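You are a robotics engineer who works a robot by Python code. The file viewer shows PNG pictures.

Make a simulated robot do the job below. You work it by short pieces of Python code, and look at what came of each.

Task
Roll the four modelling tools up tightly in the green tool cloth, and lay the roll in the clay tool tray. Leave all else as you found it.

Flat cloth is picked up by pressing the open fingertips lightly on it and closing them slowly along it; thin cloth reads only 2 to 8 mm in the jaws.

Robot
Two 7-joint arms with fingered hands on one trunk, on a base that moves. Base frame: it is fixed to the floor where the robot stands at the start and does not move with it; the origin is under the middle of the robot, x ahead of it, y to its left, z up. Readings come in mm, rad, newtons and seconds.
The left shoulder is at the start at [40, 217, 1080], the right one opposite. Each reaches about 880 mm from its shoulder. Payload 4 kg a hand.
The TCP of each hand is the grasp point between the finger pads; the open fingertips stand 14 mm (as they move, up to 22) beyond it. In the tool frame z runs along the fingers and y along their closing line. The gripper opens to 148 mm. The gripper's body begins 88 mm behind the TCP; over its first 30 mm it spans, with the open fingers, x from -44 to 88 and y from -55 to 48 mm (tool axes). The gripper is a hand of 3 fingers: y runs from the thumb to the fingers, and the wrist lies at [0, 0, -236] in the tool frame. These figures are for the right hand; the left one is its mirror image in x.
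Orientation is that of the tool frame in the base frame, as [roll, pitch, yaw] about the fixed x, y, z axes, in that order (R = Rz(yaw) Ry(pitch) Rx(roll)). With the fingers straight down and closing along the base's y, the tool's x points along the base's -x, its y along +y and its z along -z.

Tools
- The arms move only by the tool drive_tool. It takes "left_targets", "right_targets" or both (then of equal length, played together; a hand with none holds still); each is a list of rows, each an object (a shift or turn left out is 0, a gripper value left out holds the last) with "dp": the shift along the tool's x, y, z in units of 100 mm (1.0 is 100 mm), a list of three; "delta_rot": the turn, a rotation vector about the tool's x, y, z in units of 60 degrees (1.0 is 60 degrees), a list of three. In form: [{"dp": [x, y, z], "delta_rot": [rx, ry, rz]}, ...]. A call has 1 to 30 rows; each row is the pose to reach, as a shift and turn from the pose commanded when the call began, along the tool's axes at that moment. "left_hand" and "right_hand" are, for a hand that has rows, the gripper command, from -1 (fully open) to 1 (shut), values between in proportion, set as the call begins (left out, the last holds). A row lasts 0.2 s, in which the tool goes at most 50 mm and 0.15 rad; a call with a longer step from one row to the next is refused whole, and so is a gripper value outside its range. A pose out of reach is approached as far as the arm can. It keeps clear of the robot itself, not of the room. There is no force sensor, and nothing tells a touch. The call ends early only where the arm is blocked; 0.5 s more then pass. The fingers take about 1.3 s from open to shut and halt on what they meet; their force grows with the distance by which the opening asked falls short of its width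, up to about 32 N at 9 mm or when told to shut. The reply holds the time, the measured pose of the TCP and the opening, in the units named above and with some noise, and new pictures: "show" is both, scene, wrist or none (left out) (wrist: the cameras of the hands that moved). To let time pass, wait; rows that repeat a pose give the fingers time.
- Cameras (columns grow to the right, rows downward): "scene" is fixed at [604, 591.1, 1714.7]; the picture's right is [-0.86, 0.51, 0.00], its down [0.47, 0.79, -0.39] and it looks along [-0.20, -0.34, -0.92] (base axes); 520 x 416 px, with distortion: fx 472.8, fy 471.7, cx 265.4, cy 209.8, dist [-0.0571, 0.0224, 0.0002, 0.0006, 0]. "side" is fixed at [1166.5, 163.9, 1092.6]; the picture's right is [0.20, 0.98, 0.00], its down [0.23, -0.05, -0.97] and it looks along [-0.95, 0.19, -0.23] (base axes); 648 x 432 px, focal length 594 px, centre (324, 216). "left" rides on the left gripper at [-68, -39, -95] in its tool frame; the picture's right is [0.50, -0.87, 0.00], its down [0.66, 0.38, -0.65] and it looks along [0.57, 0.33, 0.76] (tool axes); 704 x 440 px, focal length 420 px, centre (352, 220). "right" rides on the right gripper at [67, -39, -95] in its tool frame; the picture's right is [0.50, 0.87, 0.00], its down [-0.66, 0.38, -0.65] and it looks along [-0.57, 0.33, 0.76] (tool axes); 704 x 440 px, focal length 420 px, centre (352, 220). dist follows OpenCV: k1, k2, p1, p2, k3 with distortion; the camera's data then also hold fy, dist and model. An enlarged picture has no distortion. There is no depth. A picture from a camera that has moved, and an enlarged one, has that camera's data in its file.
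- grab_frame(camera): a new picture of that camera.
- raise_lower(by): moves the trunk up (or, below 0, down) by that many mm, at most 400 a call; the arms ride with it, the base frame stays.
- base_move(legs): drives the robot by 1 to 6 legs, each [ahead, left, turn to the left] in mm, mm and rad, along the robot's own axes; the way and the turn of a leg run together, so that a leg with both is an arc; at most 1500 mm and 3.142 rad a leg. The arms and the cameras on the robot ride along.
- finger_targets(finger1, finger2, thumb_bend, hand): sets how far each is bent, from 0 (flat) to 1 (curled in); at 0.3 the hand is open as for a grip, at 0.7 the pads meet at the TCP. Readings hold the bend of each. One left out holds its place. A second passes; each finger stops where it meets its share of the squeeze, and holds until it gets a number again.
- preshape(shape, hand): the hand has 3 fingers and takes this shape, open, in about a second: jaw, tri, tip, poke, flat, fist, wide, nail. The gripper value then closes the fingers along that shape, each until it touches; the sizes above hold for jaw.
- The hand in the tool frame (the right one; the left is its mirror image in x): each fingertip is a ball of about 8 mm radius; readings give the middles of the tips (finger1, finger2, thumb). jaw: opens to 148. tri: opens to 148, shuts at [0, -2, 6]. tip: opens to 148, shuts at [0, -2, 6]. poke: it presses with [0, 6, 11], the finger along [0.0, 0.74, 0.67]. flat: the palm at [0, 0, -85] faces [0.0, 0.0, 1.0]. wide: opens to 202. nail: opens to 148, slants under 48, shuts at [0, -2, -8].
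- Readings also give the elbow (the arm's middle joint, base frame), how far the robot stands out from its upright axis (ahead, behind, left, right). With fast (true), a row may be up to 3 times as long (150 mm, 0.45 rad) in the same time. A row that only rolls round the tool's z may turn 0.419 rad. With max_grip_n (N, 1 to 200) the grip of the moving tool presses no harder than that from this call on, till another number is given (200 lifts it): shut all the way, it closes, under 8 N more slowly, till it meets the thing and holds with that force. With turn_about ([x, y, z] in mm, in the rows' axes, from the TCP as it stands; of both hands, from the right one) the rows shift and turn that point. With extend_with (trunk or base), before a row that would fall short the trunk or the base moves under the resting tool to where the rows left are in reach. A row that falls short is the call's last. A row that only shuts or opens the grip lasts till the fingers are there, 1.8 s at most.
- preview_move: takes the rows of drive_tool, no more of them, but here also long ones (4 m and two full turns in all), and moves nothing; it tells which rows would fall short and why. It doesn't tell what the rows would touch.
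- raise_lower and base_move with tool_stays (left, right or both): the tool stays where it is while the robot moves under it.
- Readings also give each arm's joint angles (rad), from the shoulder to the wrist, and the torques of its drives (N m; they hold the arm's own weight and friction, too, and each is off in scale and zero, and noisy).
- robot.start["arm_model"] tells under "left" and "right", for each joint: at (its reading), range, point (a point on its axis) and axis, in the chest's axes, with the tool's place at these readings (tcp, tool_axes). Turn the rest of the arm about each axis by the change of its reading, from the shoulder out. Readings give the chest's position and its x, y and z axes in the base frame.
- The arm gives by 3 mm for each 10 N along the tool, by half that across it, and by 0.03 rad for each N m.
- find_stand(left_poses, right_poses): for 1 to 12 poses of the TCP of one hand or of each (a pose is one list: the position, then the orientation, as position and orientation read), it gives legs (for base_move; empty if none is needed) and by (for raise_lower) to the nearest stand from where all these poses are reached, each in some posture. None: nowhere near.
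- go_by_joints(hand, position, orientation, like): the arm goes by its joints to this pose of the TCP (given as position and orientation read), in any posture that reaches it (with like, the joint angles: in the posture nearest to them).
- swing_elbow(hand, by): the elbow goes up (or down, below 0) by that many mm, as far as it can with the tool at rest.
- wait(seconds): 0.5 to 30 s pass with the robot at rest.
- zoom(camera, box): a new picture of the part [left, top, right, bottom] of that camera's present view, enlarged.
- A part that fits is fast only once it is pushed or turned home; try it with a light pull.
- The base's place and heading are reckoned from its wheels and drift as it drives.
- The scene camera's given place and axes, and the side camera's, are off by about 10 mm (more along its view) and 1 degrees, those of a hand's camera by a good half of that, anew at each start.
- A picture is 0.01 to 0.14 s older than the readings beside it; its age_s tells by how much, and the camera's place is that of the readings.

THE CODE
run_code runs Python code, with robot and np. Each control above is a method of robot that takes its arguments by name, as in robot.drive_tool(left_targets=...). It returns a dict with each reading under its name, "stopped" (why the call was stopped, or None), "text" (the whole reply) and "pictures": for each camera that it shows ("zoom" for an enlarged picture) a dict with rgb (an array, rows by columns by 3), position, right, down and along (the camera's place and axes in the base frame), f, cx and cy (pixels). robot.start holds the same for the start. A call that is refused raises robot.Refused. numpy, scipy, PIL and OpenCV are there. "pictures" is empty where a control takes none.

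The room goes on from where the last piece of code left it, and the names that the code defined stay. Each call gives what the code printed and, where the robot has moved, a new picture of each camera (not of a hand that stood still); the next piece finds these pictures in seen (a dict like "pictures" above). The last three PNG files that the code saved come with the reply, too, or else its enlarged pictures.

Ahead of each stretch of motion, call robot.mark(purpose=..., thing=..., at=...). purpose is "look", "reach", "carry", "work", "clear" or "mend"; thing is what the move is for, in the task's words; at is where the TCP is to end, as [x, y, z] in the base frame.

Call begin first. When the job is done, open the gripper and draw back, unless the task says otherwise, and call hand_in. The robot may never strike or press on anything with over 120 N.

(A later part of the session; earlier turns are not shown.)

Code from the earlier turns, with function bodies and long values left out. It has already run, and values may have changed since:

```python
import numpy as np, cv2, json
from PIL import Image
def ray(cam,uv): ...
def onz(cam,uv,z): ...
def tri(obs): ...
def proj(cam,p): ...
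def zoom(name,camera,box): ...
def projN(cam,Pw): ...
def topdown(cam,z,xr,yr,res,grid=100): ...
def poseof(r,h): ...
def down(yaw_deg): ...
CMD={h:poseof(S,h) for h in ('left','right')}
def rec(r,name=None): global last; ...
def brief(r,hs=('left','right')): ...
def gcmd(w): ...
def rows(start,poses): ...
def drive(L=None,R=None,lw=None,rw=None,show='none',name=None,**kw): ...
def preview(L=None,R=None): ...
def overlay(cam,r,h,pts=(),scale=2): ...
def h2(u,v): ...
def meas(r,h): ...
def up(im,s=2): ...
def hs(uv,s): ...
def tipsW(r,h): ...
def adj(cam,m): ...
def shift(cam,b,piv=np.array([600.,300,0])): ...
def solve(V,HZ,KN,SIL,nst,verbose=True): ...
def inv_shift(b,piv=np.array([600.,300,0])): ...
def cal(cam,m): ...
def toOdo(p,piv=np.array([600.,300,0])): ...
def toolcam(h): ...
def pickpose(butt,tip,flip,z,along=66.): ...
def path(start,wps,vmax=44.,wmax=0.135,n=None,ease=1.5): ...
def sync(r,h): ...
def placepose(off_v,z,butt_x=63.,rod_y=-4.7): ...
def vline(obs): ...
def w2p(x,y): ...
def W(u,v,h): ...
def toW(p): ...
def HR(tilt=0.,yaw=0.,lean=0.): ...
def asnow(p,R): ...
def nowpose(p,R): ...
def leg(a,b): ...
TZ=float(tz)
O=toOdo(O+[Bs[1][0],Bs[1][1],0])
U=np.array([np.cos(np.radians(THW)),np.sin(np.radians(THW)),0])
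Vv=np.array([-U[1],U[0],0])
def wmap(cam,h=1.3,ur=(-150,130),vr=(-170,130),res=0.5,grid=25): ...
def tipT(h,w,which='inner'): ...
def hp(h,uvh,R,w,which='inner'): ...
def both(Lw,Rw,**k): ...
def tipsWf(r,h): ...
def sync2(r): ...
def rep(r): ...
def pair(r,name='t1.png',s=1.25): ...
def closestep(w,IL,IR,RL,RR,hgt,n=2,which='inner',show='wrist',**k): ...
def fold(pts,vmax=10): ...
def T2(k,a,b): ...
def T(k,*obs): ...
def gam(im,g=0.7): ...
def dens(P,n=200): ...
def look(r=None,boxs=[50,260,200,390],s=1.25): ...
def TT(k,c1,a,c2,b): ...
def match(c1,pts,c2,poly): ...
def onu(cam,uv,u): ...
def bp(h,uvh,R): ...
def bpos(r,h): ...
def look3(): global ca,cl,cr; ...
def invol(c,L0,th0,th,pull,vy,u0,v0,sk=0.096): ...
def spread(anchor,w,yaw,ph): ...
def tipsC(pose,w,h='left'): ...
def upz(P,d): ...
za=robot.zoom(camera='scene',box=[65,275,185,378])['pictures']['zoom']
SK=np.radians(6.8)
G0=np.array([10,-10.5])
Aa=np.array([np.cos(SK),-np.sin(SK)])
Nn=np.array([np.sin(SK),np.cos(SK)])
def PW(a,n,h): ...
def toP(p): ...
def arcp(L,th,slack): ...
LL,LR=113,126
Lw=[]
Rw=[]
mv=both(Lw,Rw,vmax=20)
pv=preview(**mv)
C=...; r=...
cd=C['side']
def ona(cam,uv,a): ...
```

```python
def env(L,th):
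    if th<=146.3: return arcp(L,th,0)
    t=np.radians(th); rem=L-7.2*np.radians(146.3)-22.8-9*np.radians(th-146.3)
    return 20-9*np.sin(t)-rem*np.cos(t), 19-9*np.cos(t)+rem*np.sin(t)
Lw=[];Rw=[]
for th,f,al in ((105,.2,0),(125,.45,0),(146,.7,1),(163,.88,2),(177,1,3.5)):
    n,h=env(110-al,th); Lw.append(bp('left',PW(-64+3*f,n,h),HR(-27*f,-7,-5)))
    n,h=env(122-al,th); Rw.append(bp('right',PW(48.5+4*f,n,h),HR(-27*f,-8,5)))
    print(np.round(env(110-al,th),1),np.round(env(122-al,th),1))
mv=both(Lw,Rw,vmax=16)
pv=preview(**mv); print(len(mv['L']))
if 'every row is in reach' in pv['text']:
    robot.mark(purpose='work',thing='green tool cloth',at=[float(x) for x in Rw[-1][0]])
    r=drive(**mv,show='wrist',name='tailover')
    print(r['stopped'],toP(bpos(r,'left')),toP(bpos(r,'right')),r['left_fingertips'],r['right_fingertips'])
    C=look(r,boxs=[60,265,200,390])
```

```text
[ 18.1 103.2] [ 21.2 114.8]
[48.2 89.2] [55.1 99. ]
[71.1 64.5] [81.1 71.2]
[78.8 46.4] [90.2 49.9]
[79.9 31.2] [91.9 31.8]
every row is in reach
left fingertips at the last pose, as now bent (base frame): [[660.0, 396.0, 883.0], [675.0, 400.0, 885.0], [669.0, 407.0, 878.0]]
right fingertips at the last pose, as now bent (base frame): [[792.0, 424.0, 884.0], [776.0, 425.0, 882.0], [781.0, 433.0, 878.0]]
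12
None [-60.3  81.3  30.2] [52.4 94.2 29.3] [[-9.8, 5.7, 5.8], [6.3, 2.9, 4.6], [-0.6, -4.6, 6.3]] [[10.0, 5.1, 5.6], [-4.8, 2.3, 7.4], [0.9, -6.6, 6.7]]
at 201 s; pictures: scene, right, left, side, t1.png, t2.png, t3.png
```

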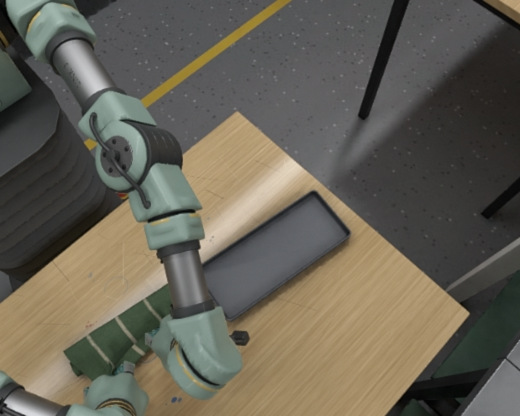

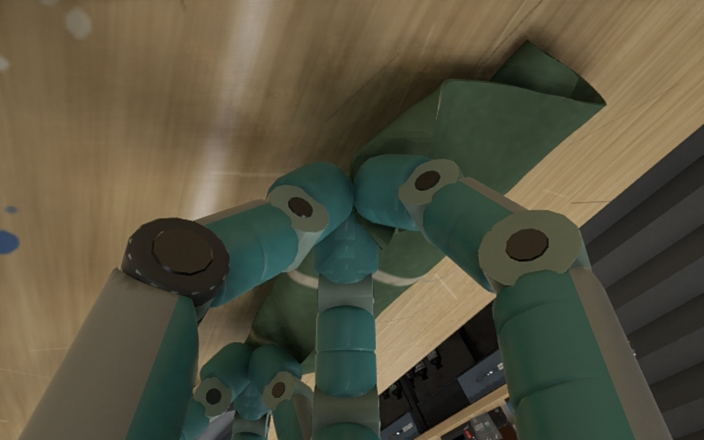

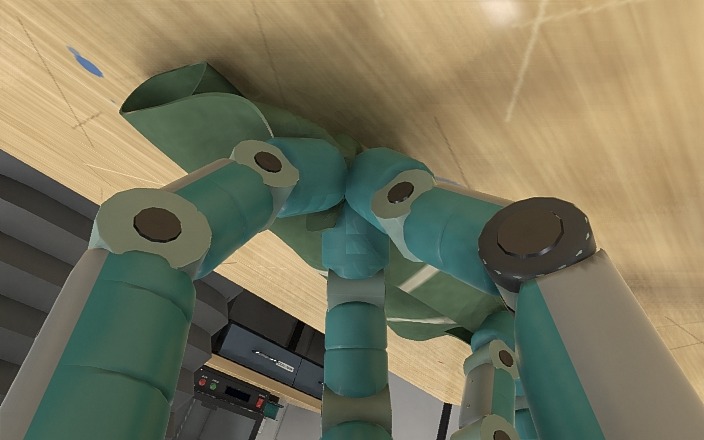

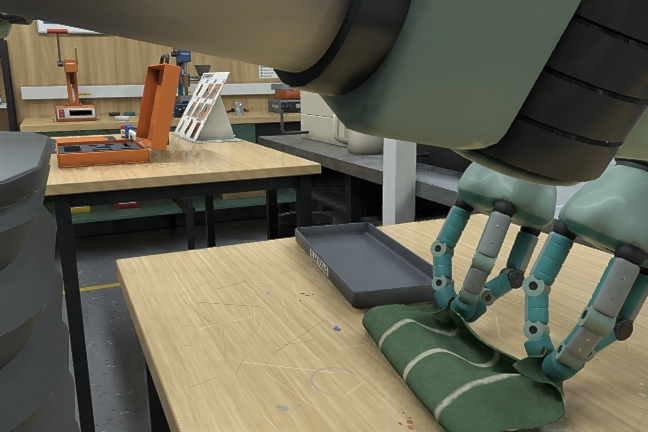

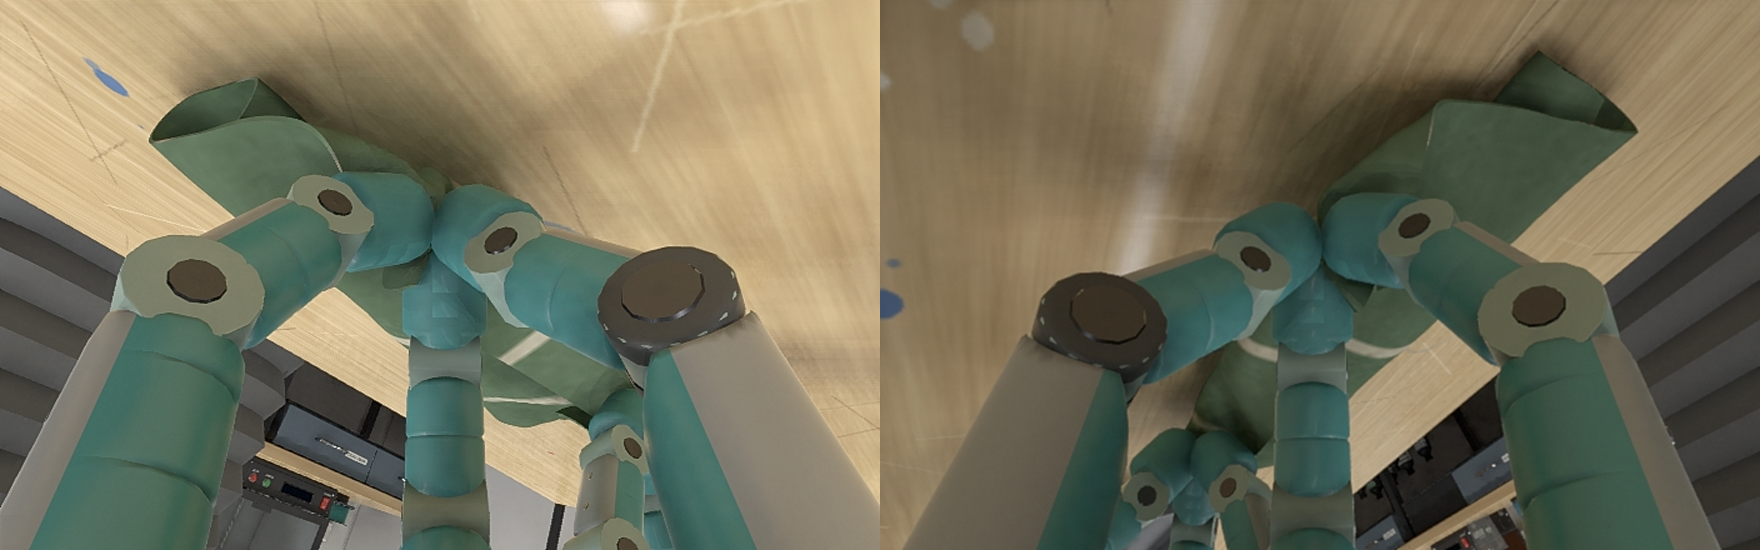

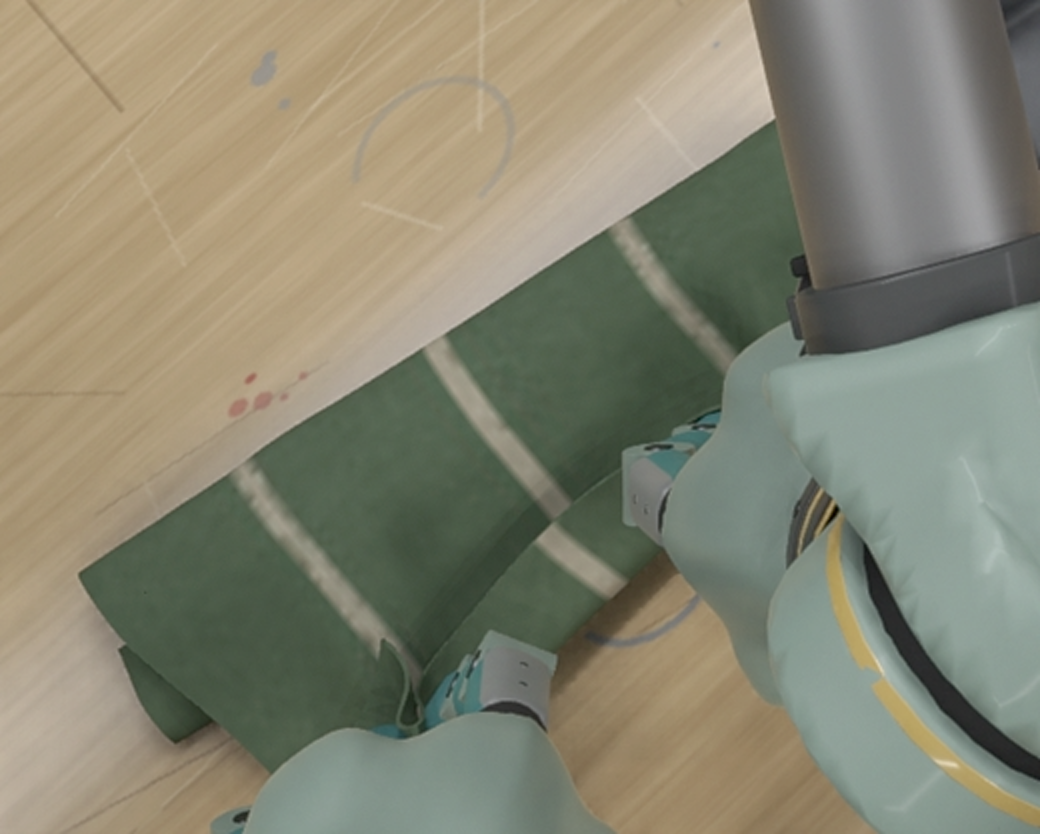

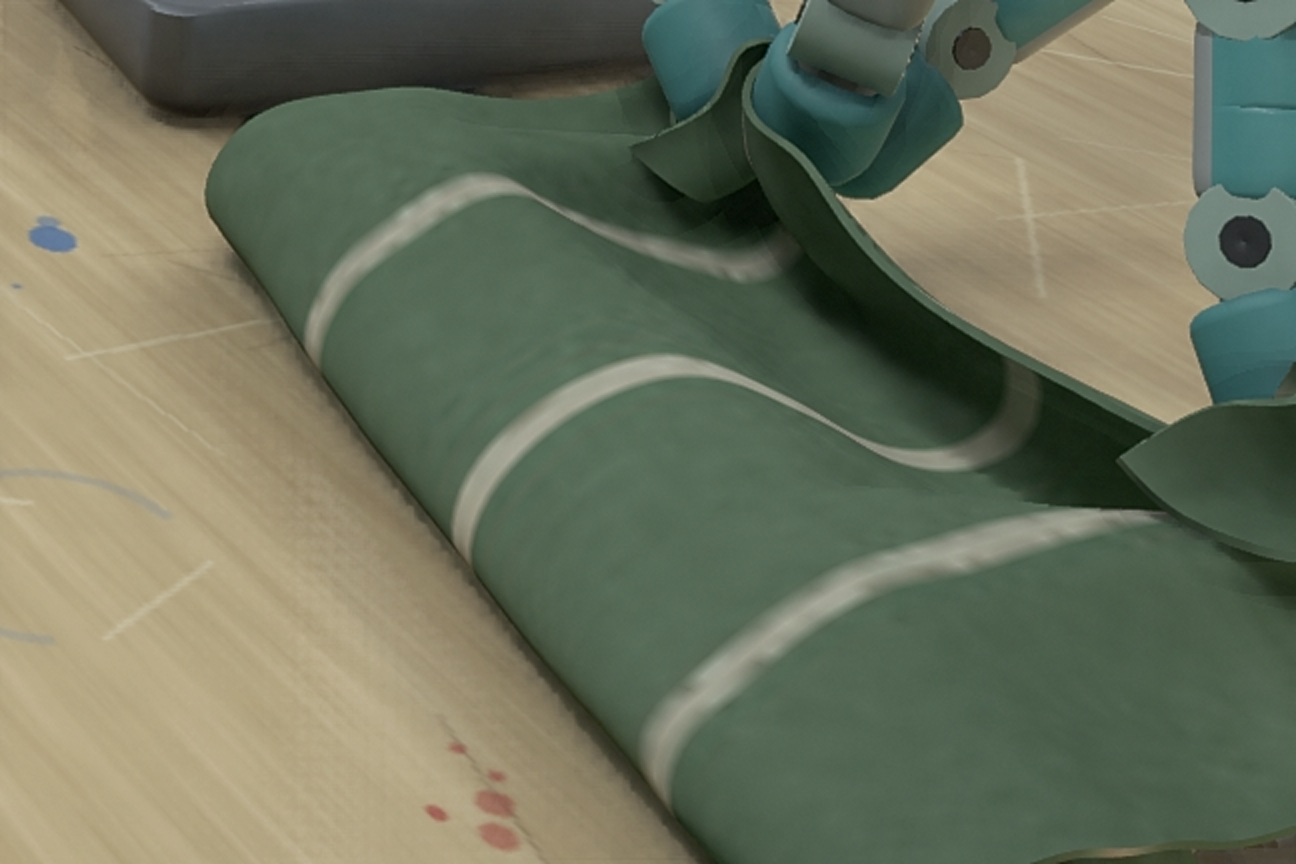

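```python
cd=C['side']; ca=C['scene']
def matchP(c1,pts,c2,poly):
    D=dens(np.array(poly,float),400); out=[]
    for q in pts:
        best=None
        for a_ in D:
            p,e=tri([(c1,h2(*q)),(c2,h2(*a_))]); s=np.sum(np.abs(e))
            if best is None or s<best[0]: best=(s,toP(toW(p)))
        out.append(best[1].round(1).tolist()+[round(float(best[0]),1)])
    print(out); return out
print('left'); matchP(cd,[(314,355),(325,300),(365,250),(420,210),(480,182),(540,200),(620,238),(700,262),(750,268)],ca,[(618,222),(660,285),(700,332),(735,368),(790,430)])
print('mid'); matchP(cd,[(465,555),(465,505),(500,450),(570,400),(660,364),(730,375),(820,418),(900,452),(960,458),(1015,425)],ca,[(432,342),(470,400),(515,458),(560,510),(625,585)])
print('right'); matchP(cd,[(660,795),(660,730),(720,670),(800,610),(900,562),(1000,535),(1100,516)],ca,[(240,465),(280,525),(330,590),(385,645),(420,675)])
print('front outline',[toP(toW(onz(ca,h2(*q),TZ+7))).round(0).tolist() for q in [(775,120),(620,222),(432,340),(240,465),(80,575)]])
print('inner rear right end',toP(toW(onz(ca,h2(177,742),TZ+7))).round(0),toP(toW(onz(C['right'],(528,42),TZ+6))).round(0),'left end',toP(toW(onz(C['left'],(207,62),TZ+6))).round(0),toP(toW(onz(C['left'],(120,112),TZ+12))).round(0))
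a=robot.zoom(camera='left',box=[100,30,380,230])['pictures']['zoom']; b=robot.zoom(camera='right',box=[340,20,620,220])['pictures']['zoom']
Image.fromarray(np.hstack([up(gam(a['rgb'],.55),1.25),up(gam(b['rgb'],.55),1.25)])).save('t1.png')
zd=robot.zoom(camera='side',box=[420,290,620,432])['pictures']['zoom']; Image.fromarray(up(gam(zd['rgb'],.65),2)).save('t2.png')
```

```text
left
[[-54.2, -1.7, 6.9, 0.0], [-54.7, 0.2, 15.1, 0.0], [-55.2, 6.6, 21.9, 0.0], [-55.6, 15.5, 26.8, 0.0], [-55.8, 25.1, 29.8, 0.0], [-56.5, 35.3, 25.3, 0.0], [-58.3, 49.7, 16.4, 0.0], [-60.2, 64.4, 9.6, 0.0], [-61.3, 73.7, 6.8, 0.0]]
mid
[[4.7, -4.5, 5.8, 0.0], [3.6, -3.7, 12.2, 0.8], [2.9, 1.0, 19.1, 0.1], [2.0, 11.4, 24.2, 0.0], [1.2, 24.9, 26.9, 0.1], [0.7, 35.8, 23.4, 0.0], [-0.2, 50.3, 14.4, 0.0], [-1.2, 63.7, 6.7, 0.0], [-2.3, 74.0, 3.6, 0.0], [-3.7, 83.1, 6.6, 0.5]]
right
[[63.3, -6.8, 6.1, 0.1], [61.8, -6.0, 13.4, 0.5], [60.5, 1.9, 19.0, 0.0], [59.1, 13.1, 23.9, 0.1], [57.5, 27.1, 26.9, 0.1], [55.9, 41.8, 27.1, 0.1], [52.6, 57.9, 25.3, 0.1]]
front outline [[-105.0, -0.0, 7.0], [-55.0, -2.0, 7.0], [4.0, -6.0, 7.0], [63.0, -8.0, 7.0], [112.0, -8.0, 7.0]]
inner rear right end [111.  45.   7.] [111.  44.   6.] left end [-104.   42.    6.] [-104.  -12.   12.]
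at 205 s; pictures: t1.png, t2.png
```

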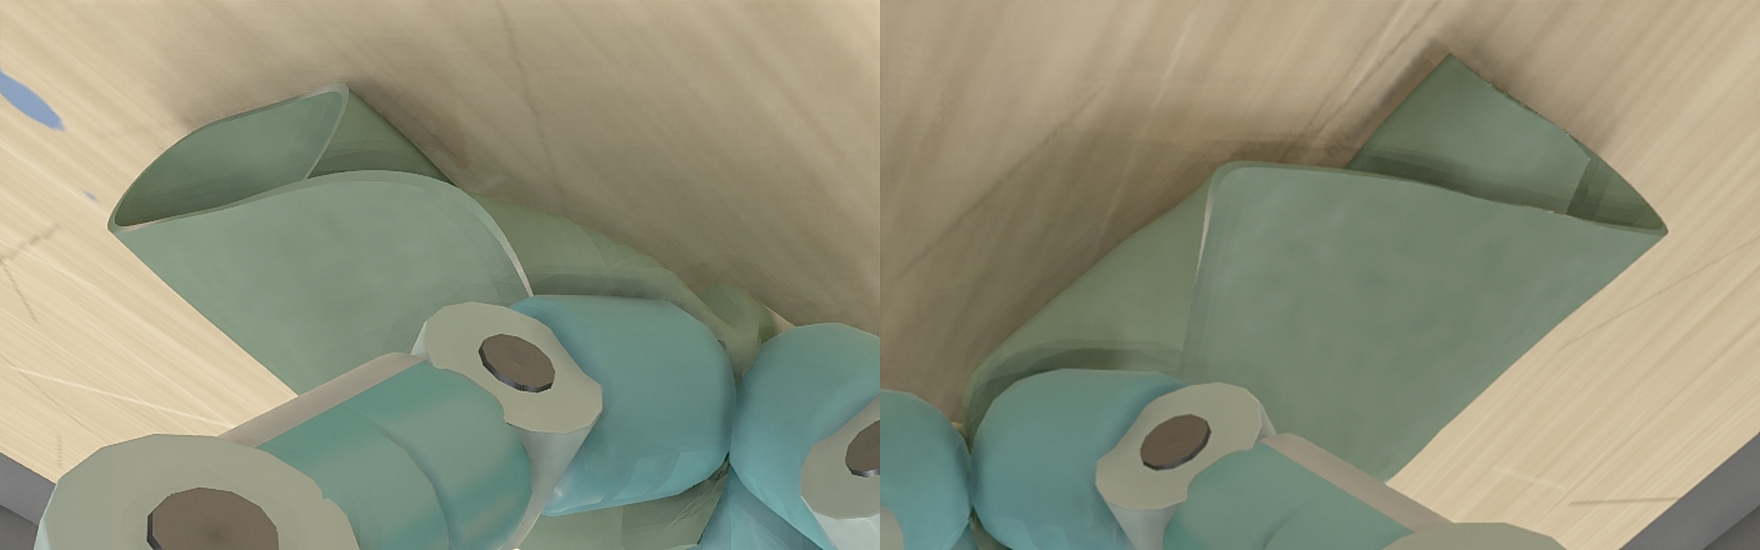

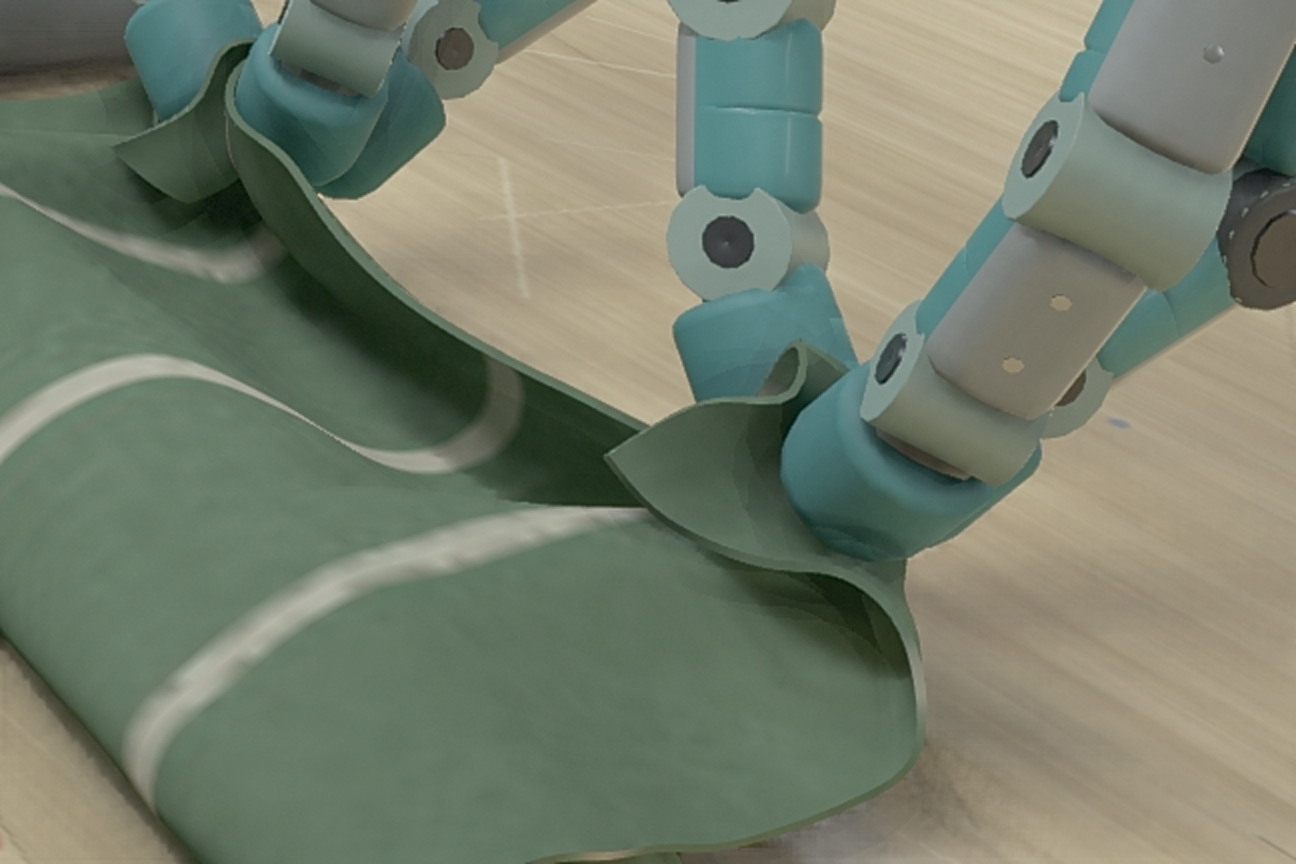

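```python
Lw=[bp('left',PW(-63,100,30),HR(-27,-7,-5)),bp('left',PW(-66,122,52),HR(-22,-7,-4))]
Rw=[bp('right',PW(57,113,30),HR(-27,-8,5)),bp('right',PW(72,136,52),HR(-24,-8,5))]
mv=both(Lw,Rw,vmax=14,ease=1.5)
pv=preview(**mv); print(len(mv['L']))
if 'every row is in reach' in pv['text']:
    robot.mark(purpose='clear',thing='green tool cloth',at=[float(x) for x in Rw[-1][0]])
    r=drive(**mv,lw=26,rw=26,show='wrist',name='reltail')
    print(r['stopped'],toP(bpos(r,'left')),toP(bpos(r,'right')),r['left_grip_width'],r['right_grip_width'])
    C=look(r,boxs=[60,265,210,400])
    zd=robot.zoom(camera='side',box=[340,280,620,432])['pictures']['zoom']; cd=cal(zd,'side'); Image.fromarray(up(gam(zd['rgb'],.65),2)).save('t3.png')
```

```text
left hand would fall short: row 2, 3, 4, 5, 6 (row 2: the arm is stretched; short by 8.0 mm and 0.0 rad; no clear posture reaches the last pose from here; it does with the base 100.0 mm ahead and 0.0 to the left; it does with the tool turned by [0.262, 0.017, 0.035] rad about the base axes; with extend_with the robot looks for a place from which the rows are in reach)
right hand would fall short: row 2, 3, 4, 5, 6 (row 2: the arm is stretched; short by 8.0 mm and 0.0 rad; no clear posture reaches the last pose from here; it does with the base 100.0 mm ahead and 0.0 to the left; it does with the tool turned by [0.524, 0.052, -0.017] rad about the base axes; with extend_with the robot looks for a place from which the rows are in reach)
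left fingertips at the last pose, as now bent (base frame): [[651.0, 438.0, 903.0], [666.0, 442.0, 905.0], [660.0, 448.0, 900.0]]
right fingertips at the la
6
at 207 s; pictures: scene, side
```

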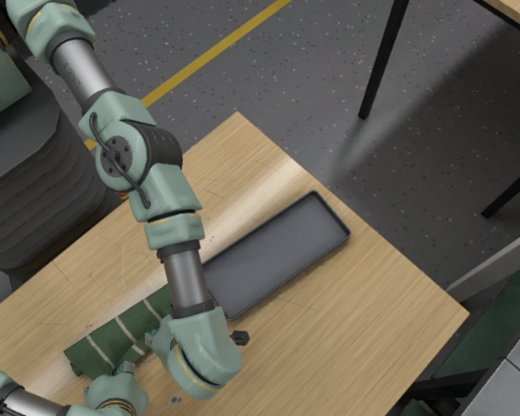

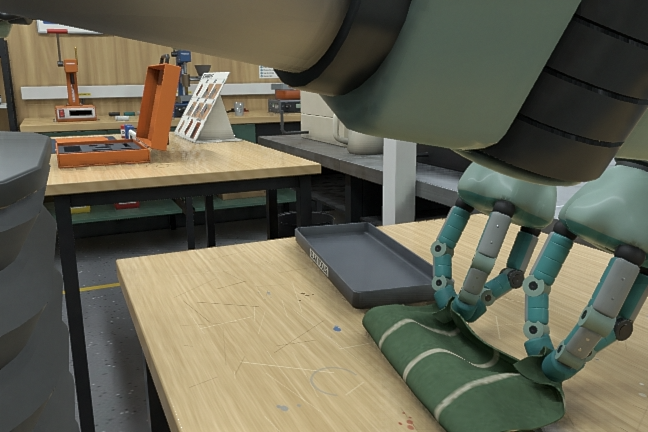

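```python
import inspect
C=look()
r=robot.wait(seconds=0.5) if False else None
for h in ('left','right'):
    p,R=CMD[h]; print(h,toP(toW(p+R.apply([0,0,8.]))).round(1),toW(p).round(1))
```

```text
left [-61.   79.9  31.2] [-41.7  79.7  38.3]
right [52.5 91.9 31.8] [73.6 78.2 38.9]
at 211 s; pictures: t1.png, t2.png, t3.png
```

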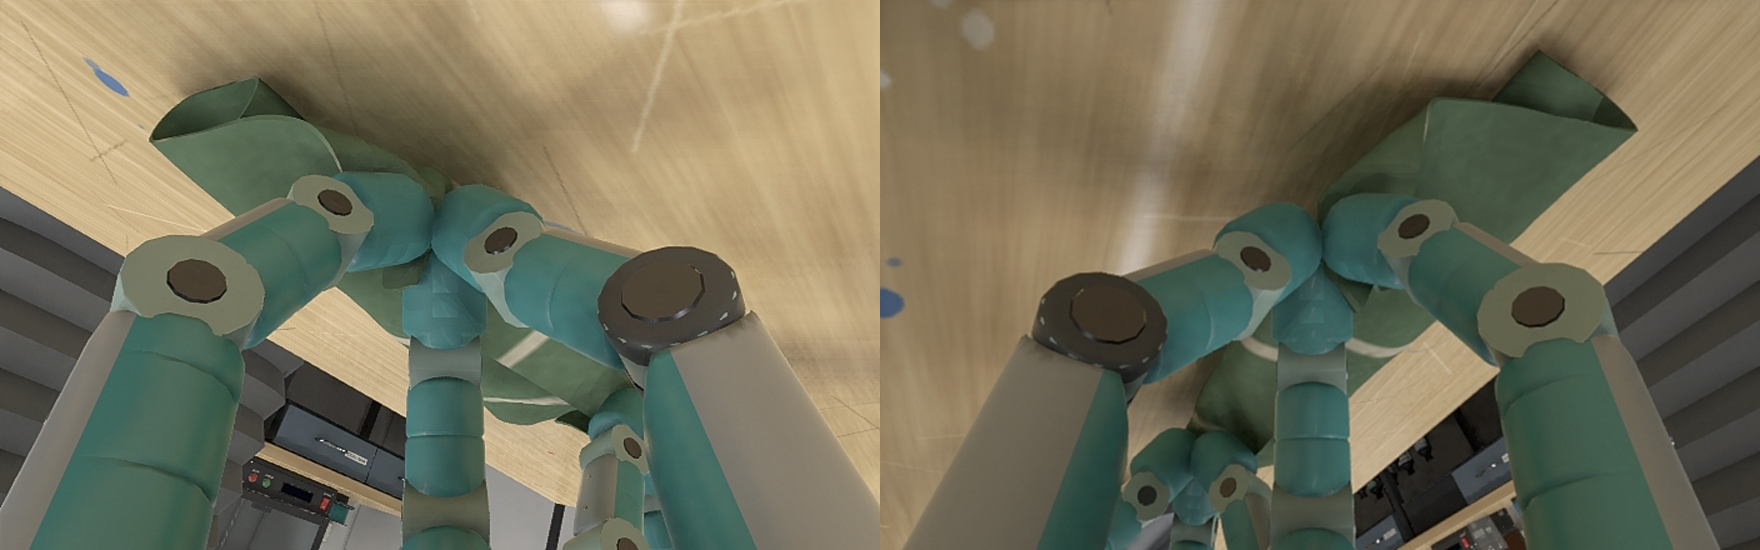

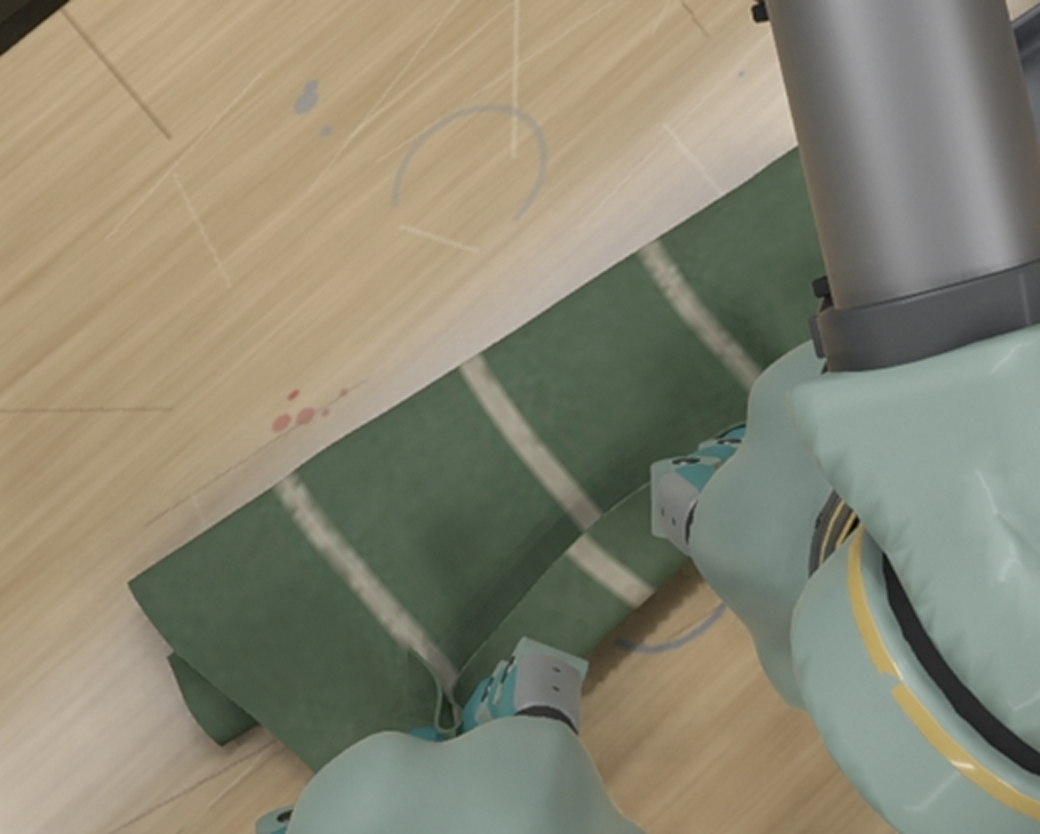

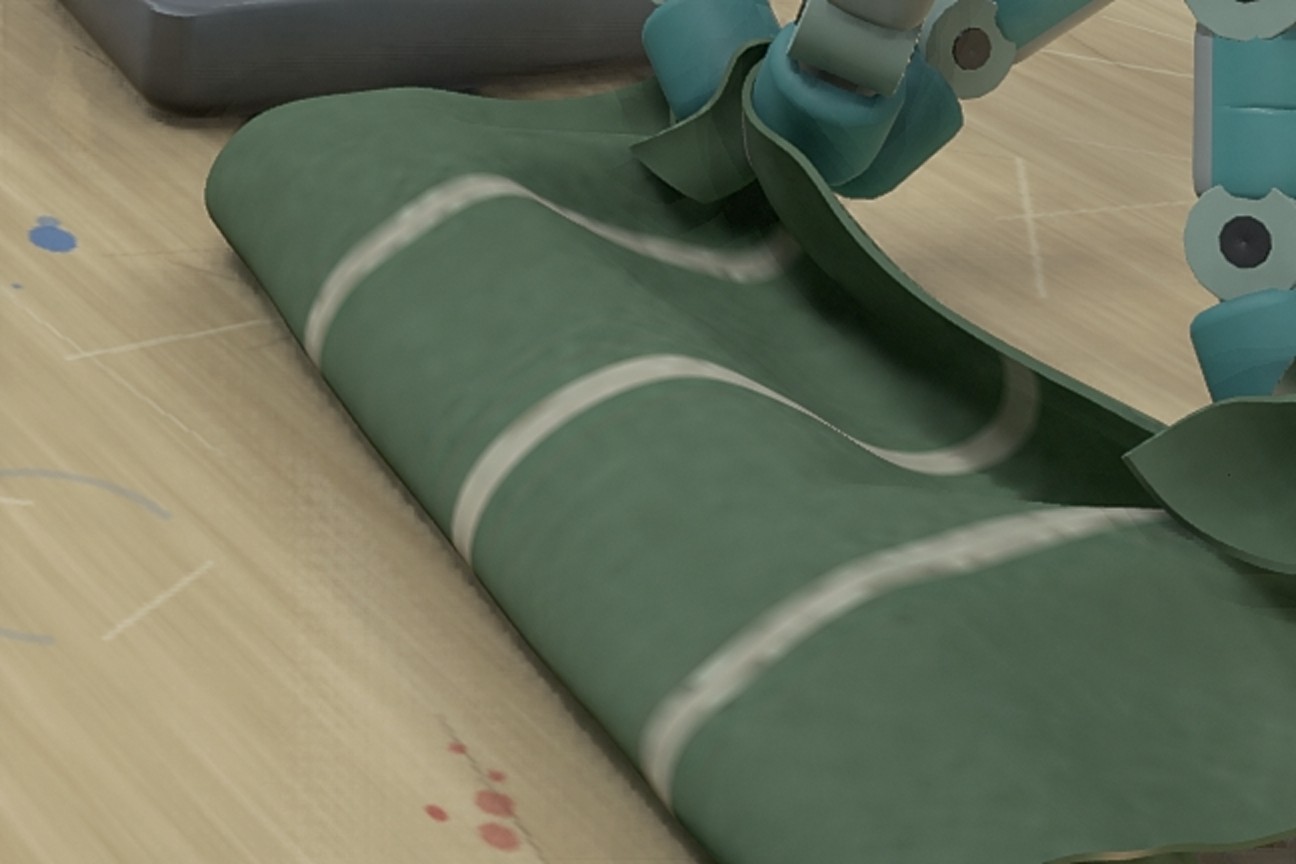

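```python
Lw=[bp('left',PW(-60,86,31),HR(-23,-7,-5)),bp('left',PW(-60,104,36),HR(-10,-7,-5)),bp('left',PW(-58,120,56),HR(2,-7,-4))]
Rw=[bp('right',PW(53,98,31),HR(-23,-8,5)),bp('right',PW(55,116,36),HR(-10,-8,5)),bp('right',PW(62,130,56),HR(2,-8,5))]
mv=both(Lw,Rw,vmax=14.,wmax=0.09)
print(len(mv['L']))
pv=preview(**mv)
for a,b in zip(mv['L'],mv['R']):
    print(toP(toW(a[0]+a[1].apply([0,0,8.]))).round(1),toP(toW(b[0]+b[1].apply([0,0,8.]))).round(1))
```

```text
8
every row is in reach
left fingertips at the last pose, as now bent (base frame): [[659.0, 435.0, 905.0], [675.0, 440.0, 908.0], [668.0, 447.0, 906.0]]
right fingertips at the last pose, as now bent (base frame): [[798.0, 461.0, 905.0], [783.0, 463.0, 906.0], [787.0, 472.0, 906.0]]
[-60.5  82.2  31.1] [52.7 94.2 31.4]
[-59.9  88.3  31.1] [ 53.2 100.3  31. ]
[-60.   94.6  32.2] [ 53.8 106.6  32.2]
[-60.1 100.6  34.4] [ 54.5 112.7  34.4]
[-59.8 106.7  37.7] [ 55.5 118.5  37.7]
[-59.2 112.7  44.3] [ 57.9 123.8  44.3]
[-58.4 118.1  52.7] [ 60.8 128.4  52.7]
[-58. 120.  56.] [ 62. 130.  56.]
at 214 s; pictures: scene, side
```

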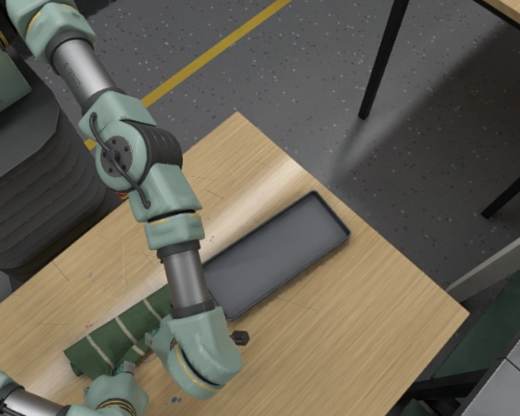

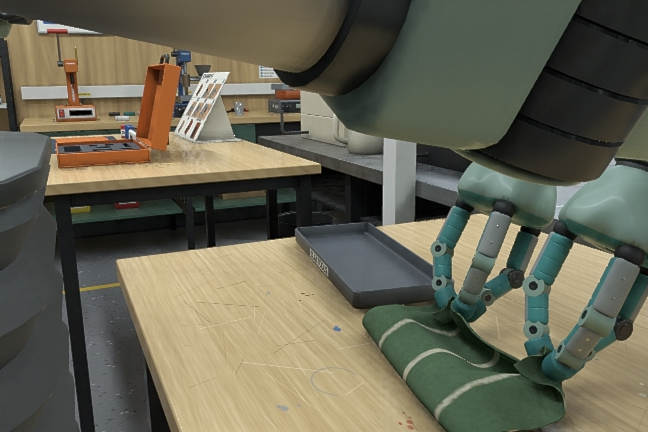

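```python
mv['L']=[CMD['left']]+mv['L']; mv['R']=[CMD['right']]+mv['R']
robot.mark(purpose='clear',thing='green tool cloth',at=[float(x) for x in mv['L'][-1][0]])
r=drive(lw=28,rw=28,show='wrist',name='release tail',**mv)
rep(r); C=look(r)
```

```text
left tcp [-34.  115.6  62.5] cmd [-33.9 115.2  64. ] w 29.4 tipsW [[-54.0, 107.5, 56.3], [-16.3, 102.8, 57.4], [-31.2, 137.3, 57.5]] 
    tips [[-19.1, 10.8, 4.5], [18.8, 10.7, 6.0], [-0.3, -21.7, 5.9]] tau [20.05, 0.29, 4.89, -1.69, -0.05, 0.05, -0.07]
right tcp [ 88.  109.5  63. ] cmd [ 87.7 111.   64. ] w 27.0 tipsW [[104.2, 96.2, 54.7], [66.4, 101.4, 58.4], [91.0, 131.3, 57.4]] 
    tips [[18.6, 11.1, 6.4], [-19.7, 11.2, 6.1], [0.5, -21.9, 6.1]] tau [21.03, -0.15, 5.59, 2.69, 0.1, 0.08, 0.02]
at 217 s; pictures: scene, right, left, side, t1.png, t2.png, t3.png
```

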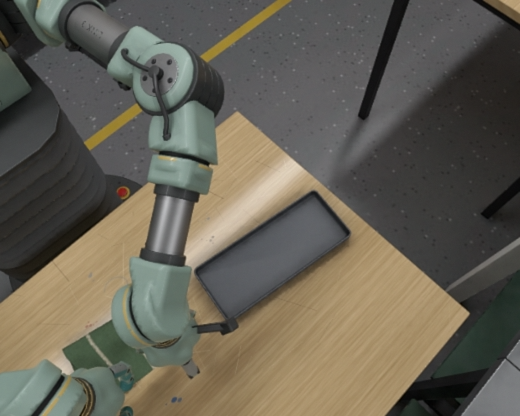

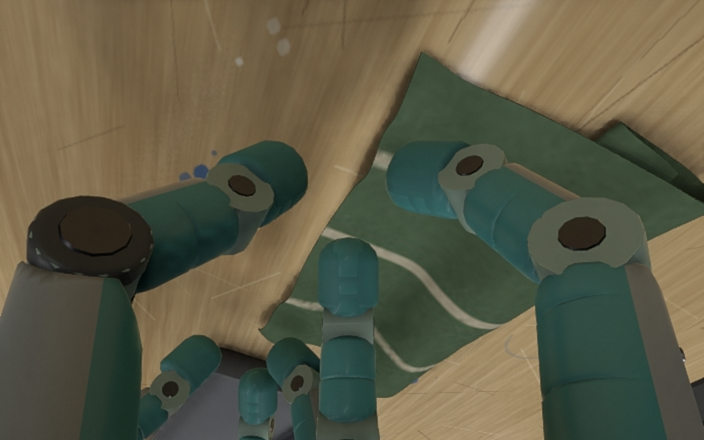

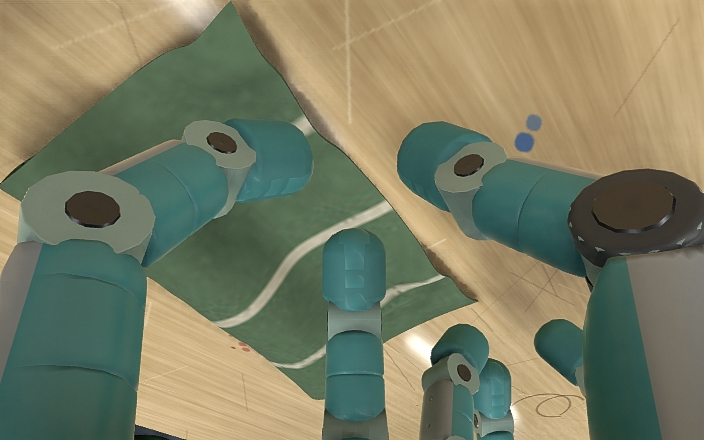

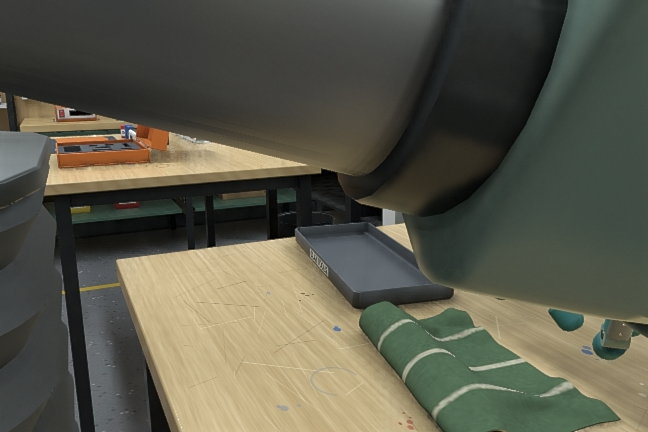

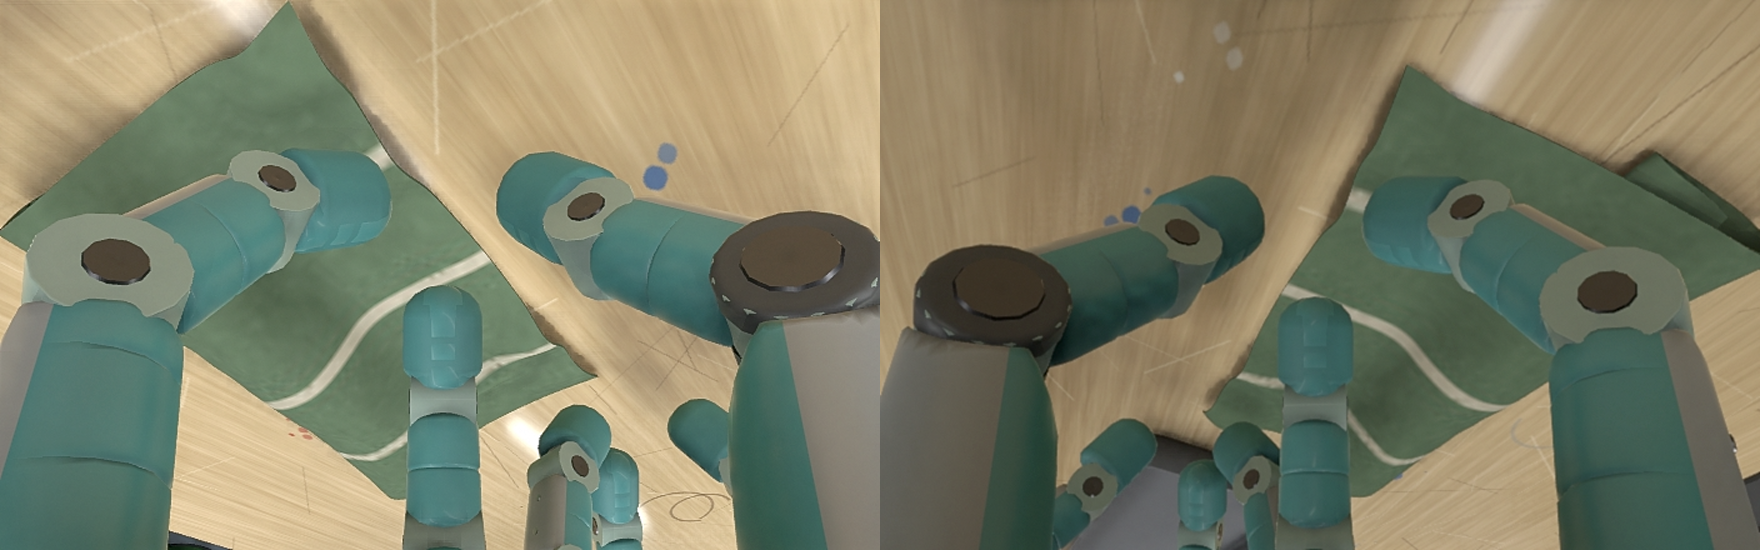

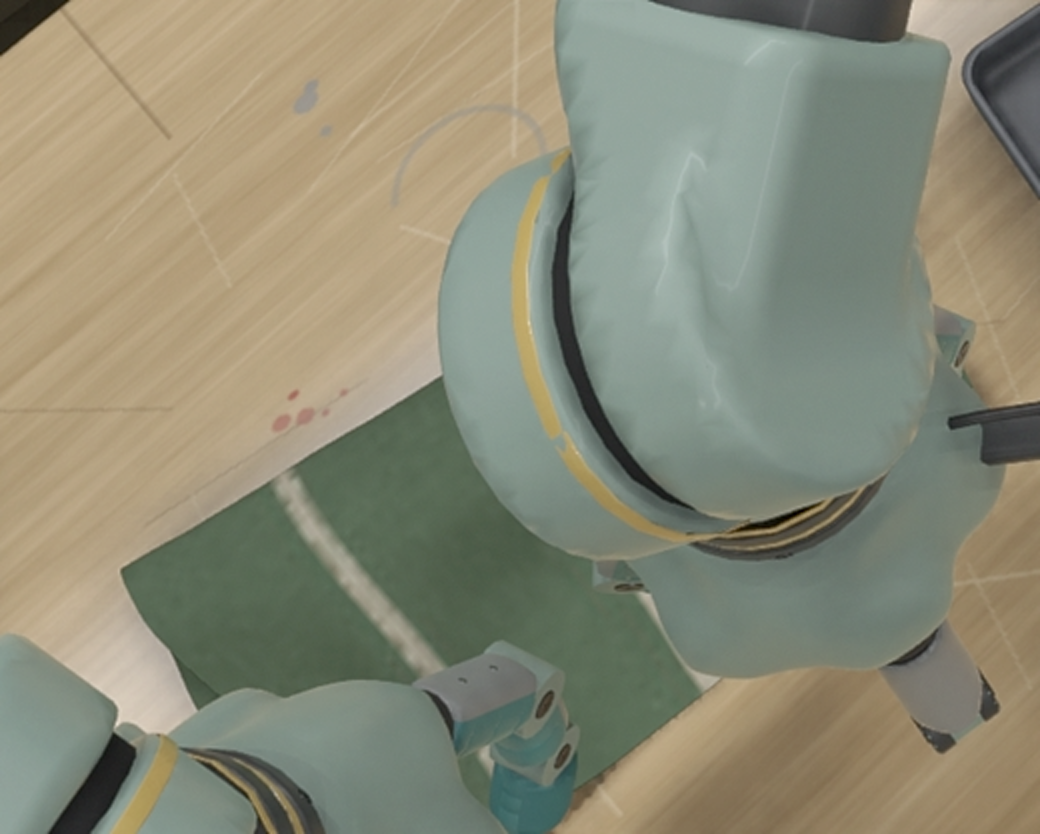

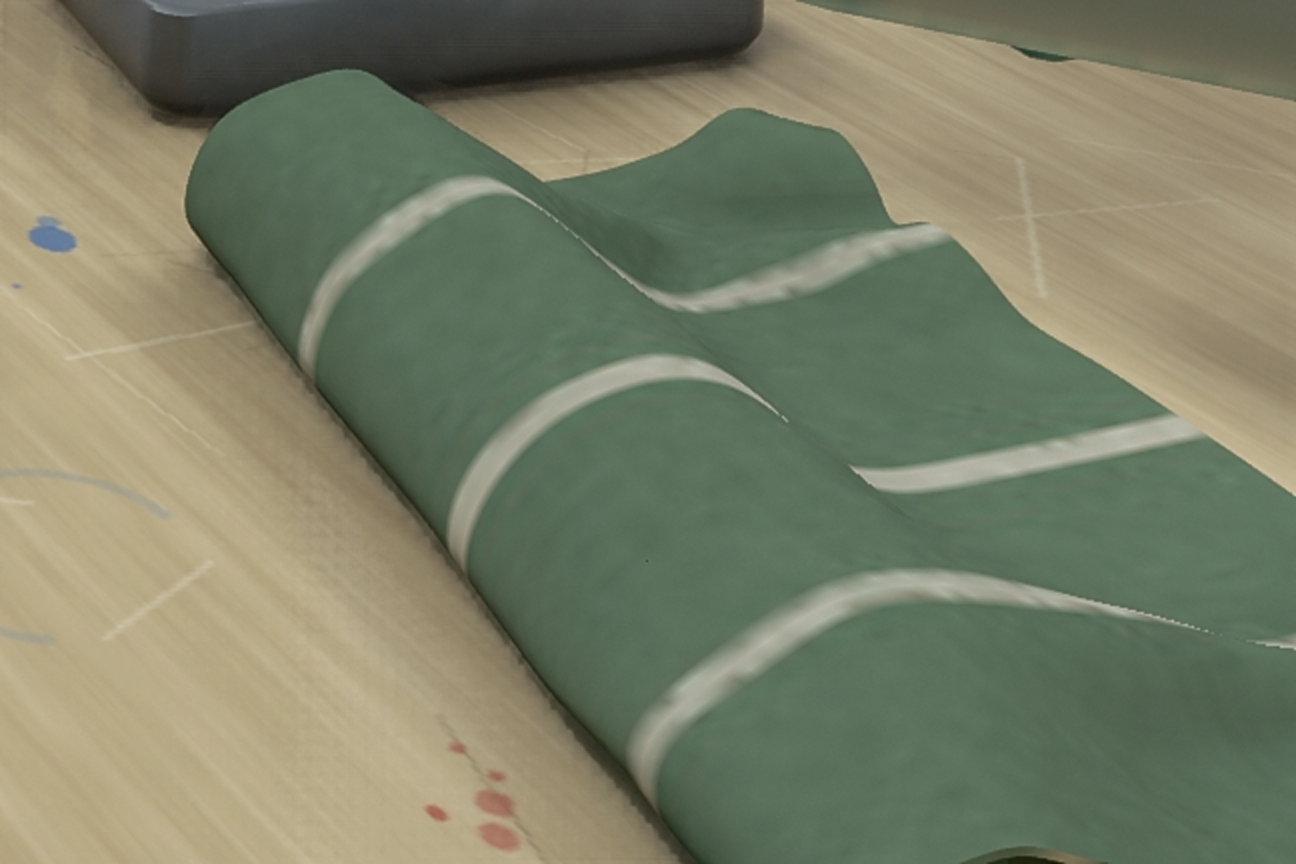

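```python
def T2(k,c1,a,c2,b):
    p,e=tri([(c1,np.array(a,float)),(c2,np.array(b,float))]); print(k,toP(toW(p)).round(1),np.round(e,1)); return toP(toW(p))
T2('hem left corner',C['left'],(232,2),C['right'],(259,330))
T2('hem right corner',C['left'],(477,301),C['right'],(421,52))
T2('hem mid stripe',C['left'],(389,207),C['right'],(327,232))
T2('hem left stripe',C['left'],(307,122),C['right'],(285,301))
T2('hem right stripe',C['left'],(441,279),C['right'],(378,157))
# profiles of the stripes from the side camera
for a,pts in ((-52,[(308,380),(312,320),(350,260),(410,205),(470,183),(520,195),(580,240),(650,295),(690,303),(780,280),(870,245),(940,232)]),
              (3,[(462,565),(458,520),(500,450),(570,395),(650,365),(720,375),(780,415),(860,475),(900,482),(1050,457),(1190,426)]),
              (58,[(650,800),(642,745),(700,675),(790,610),(880,580),(980,585),(1100,605),(1230,635),(1290,645)])):
    print(a,[ona(C['side'],h2(*q),a)[1:].round(1).tolist() for q in pts])
```

```text
hem left corner [-109.3  109.3    6.1] [1.5 1.5]
hem right corner [ 94.7 121.4   0.9] [0.5 0.5]
hem mid stripe [ -4.2 110.8   2.6] [1.4 1.4]
hem left stripe [-64.4 107.3   9.1] [0.4 0.4]
hem right stripe [ 52.5 113.5   8.2] [0.4 0.4]
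-52 [[-3.5, 4.2], [-3.0, 13.6], [2.9, 22.2], [12.2, 29.5], [21.7, 31.6], [29.8, 28.7], [39.8, 20.1], [51.7, 9.6], [58.5, 7.3], [73.6, 8.9], [88.8, 12.4], [101.0, 12.9]]
3 [[-4.1, 3.4], [-4.8, 10.0], [1.0, 19.1], [10.9, 25.4], [22.5, 27.9], [32.9, 24.9], [42.2, 17.6], [54.9, 6.7], [61.2, 4.7], [84.8, 4.6], [107.3, 5.7]]
58 [[-5.2, 2.0], [-6.5, 9.4], [0.8, 17.2], [12.3, 23.5], [24.2, 25.3], [37.9, 22.3], [54.9, 16.7], [73.9, 9.3], [82.9, 6.3]]
at 217 s; pictures: none, as the robot has not moved
```

```python
print({k:r[k] for k in r if 'elbow' in k or 'chest' in k})
print(O,U,Vv)
print(r['left_joints'] if 'left_joints' in r else [k for k in r])
```

```text
{'left_elbow': [488.4, 218.3, 1235.1], 'right_elbow': [1038.6, 306.5, 1078.3], 'chest position': [819.9, -119.8, 1177.8], 'chest axes': [[-0.1908, 0.9816, -0.0055], [-0.9816, -0.1908, 0.0002], [-0.0009, 0.0054, 1.0]]}
[725.  337.6   0. ] [1.  0.2 0. ] [-0.2  1.   0. ]
['stopped', 'text', 'time_s', 'left_position', 'left_orientation', 'left_grip_width', 'left_shape', 'left_bend', 'left_fingertips', 'left_joint angles', 'left_joint torques', 'left_elbow', 'right_position', 'right_orientation', 'right_grip_width', 'right_shape', 'right_bend', 'right_fingertips', 'right_joint angles', 'right_joint torques', 'right_elbow', "left joints allow a turn about the tool's z of", "right joints allow a turn about the tool's z of", 'trunk travel left (down, up)', 'robot x, y, heading', 'stands out', 'chest position', 'chest axes', 'pictures']
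at 217 s; pictures: none, as the robot has not moved
```

```python
Rg=HR(0,-7,0); wg=80
def thumbP(a,n,h,R=Rg,w=wg): return hp('left',PW(a,n,h),R,w,'thumb')
Lw=[thumbP(-15,105,58),thumbP(5,54,40)]
Rw=[(W(150,105,100),HR(3,-8,3)),(W(215,90,150),HR(5,-8,0))]
mv=both(Lw,Rw,vmax=32.)
print(len(mv['L']))
pv=preview(**mv)
for a,b in zip(mv['L'],mv['R']): print(toW(a[0]).round(1),toW(b[0]).round(1))
```

```text
7
every row is in reach
left fingertips at the last pose, as now bent (base frame): [[724.0, 322.0, 890.0], [762.0, 325.0, 889.0], [740.0, 356.0, 889.0]]
right fingertips at the last pose, as now bent (base frame): [[936.0, 462.0, 991.0], [899.0, 459.0, 992.0], [915.0, 494.0, 994.0]]
[-29.4 108.5  64. ] [ 96.1 110.6  68.3]
[-17.7  89.3  64. ] [118.8 109.3  80.7]
[-6.5 67.6 64. ] [142.9 106.4  95.3]
[ 2.8 44.9 63.9] [165.9 101.5 111. ]
[ 9.8 22.2 58.4] [188.2  96.6 127.8]
[14.3  2.2 49.5] [208.   91.8 143.9]
[15.5 -5.1 46. ] [215.  90. 150.]
at 217 s; pictures: scene, side
```

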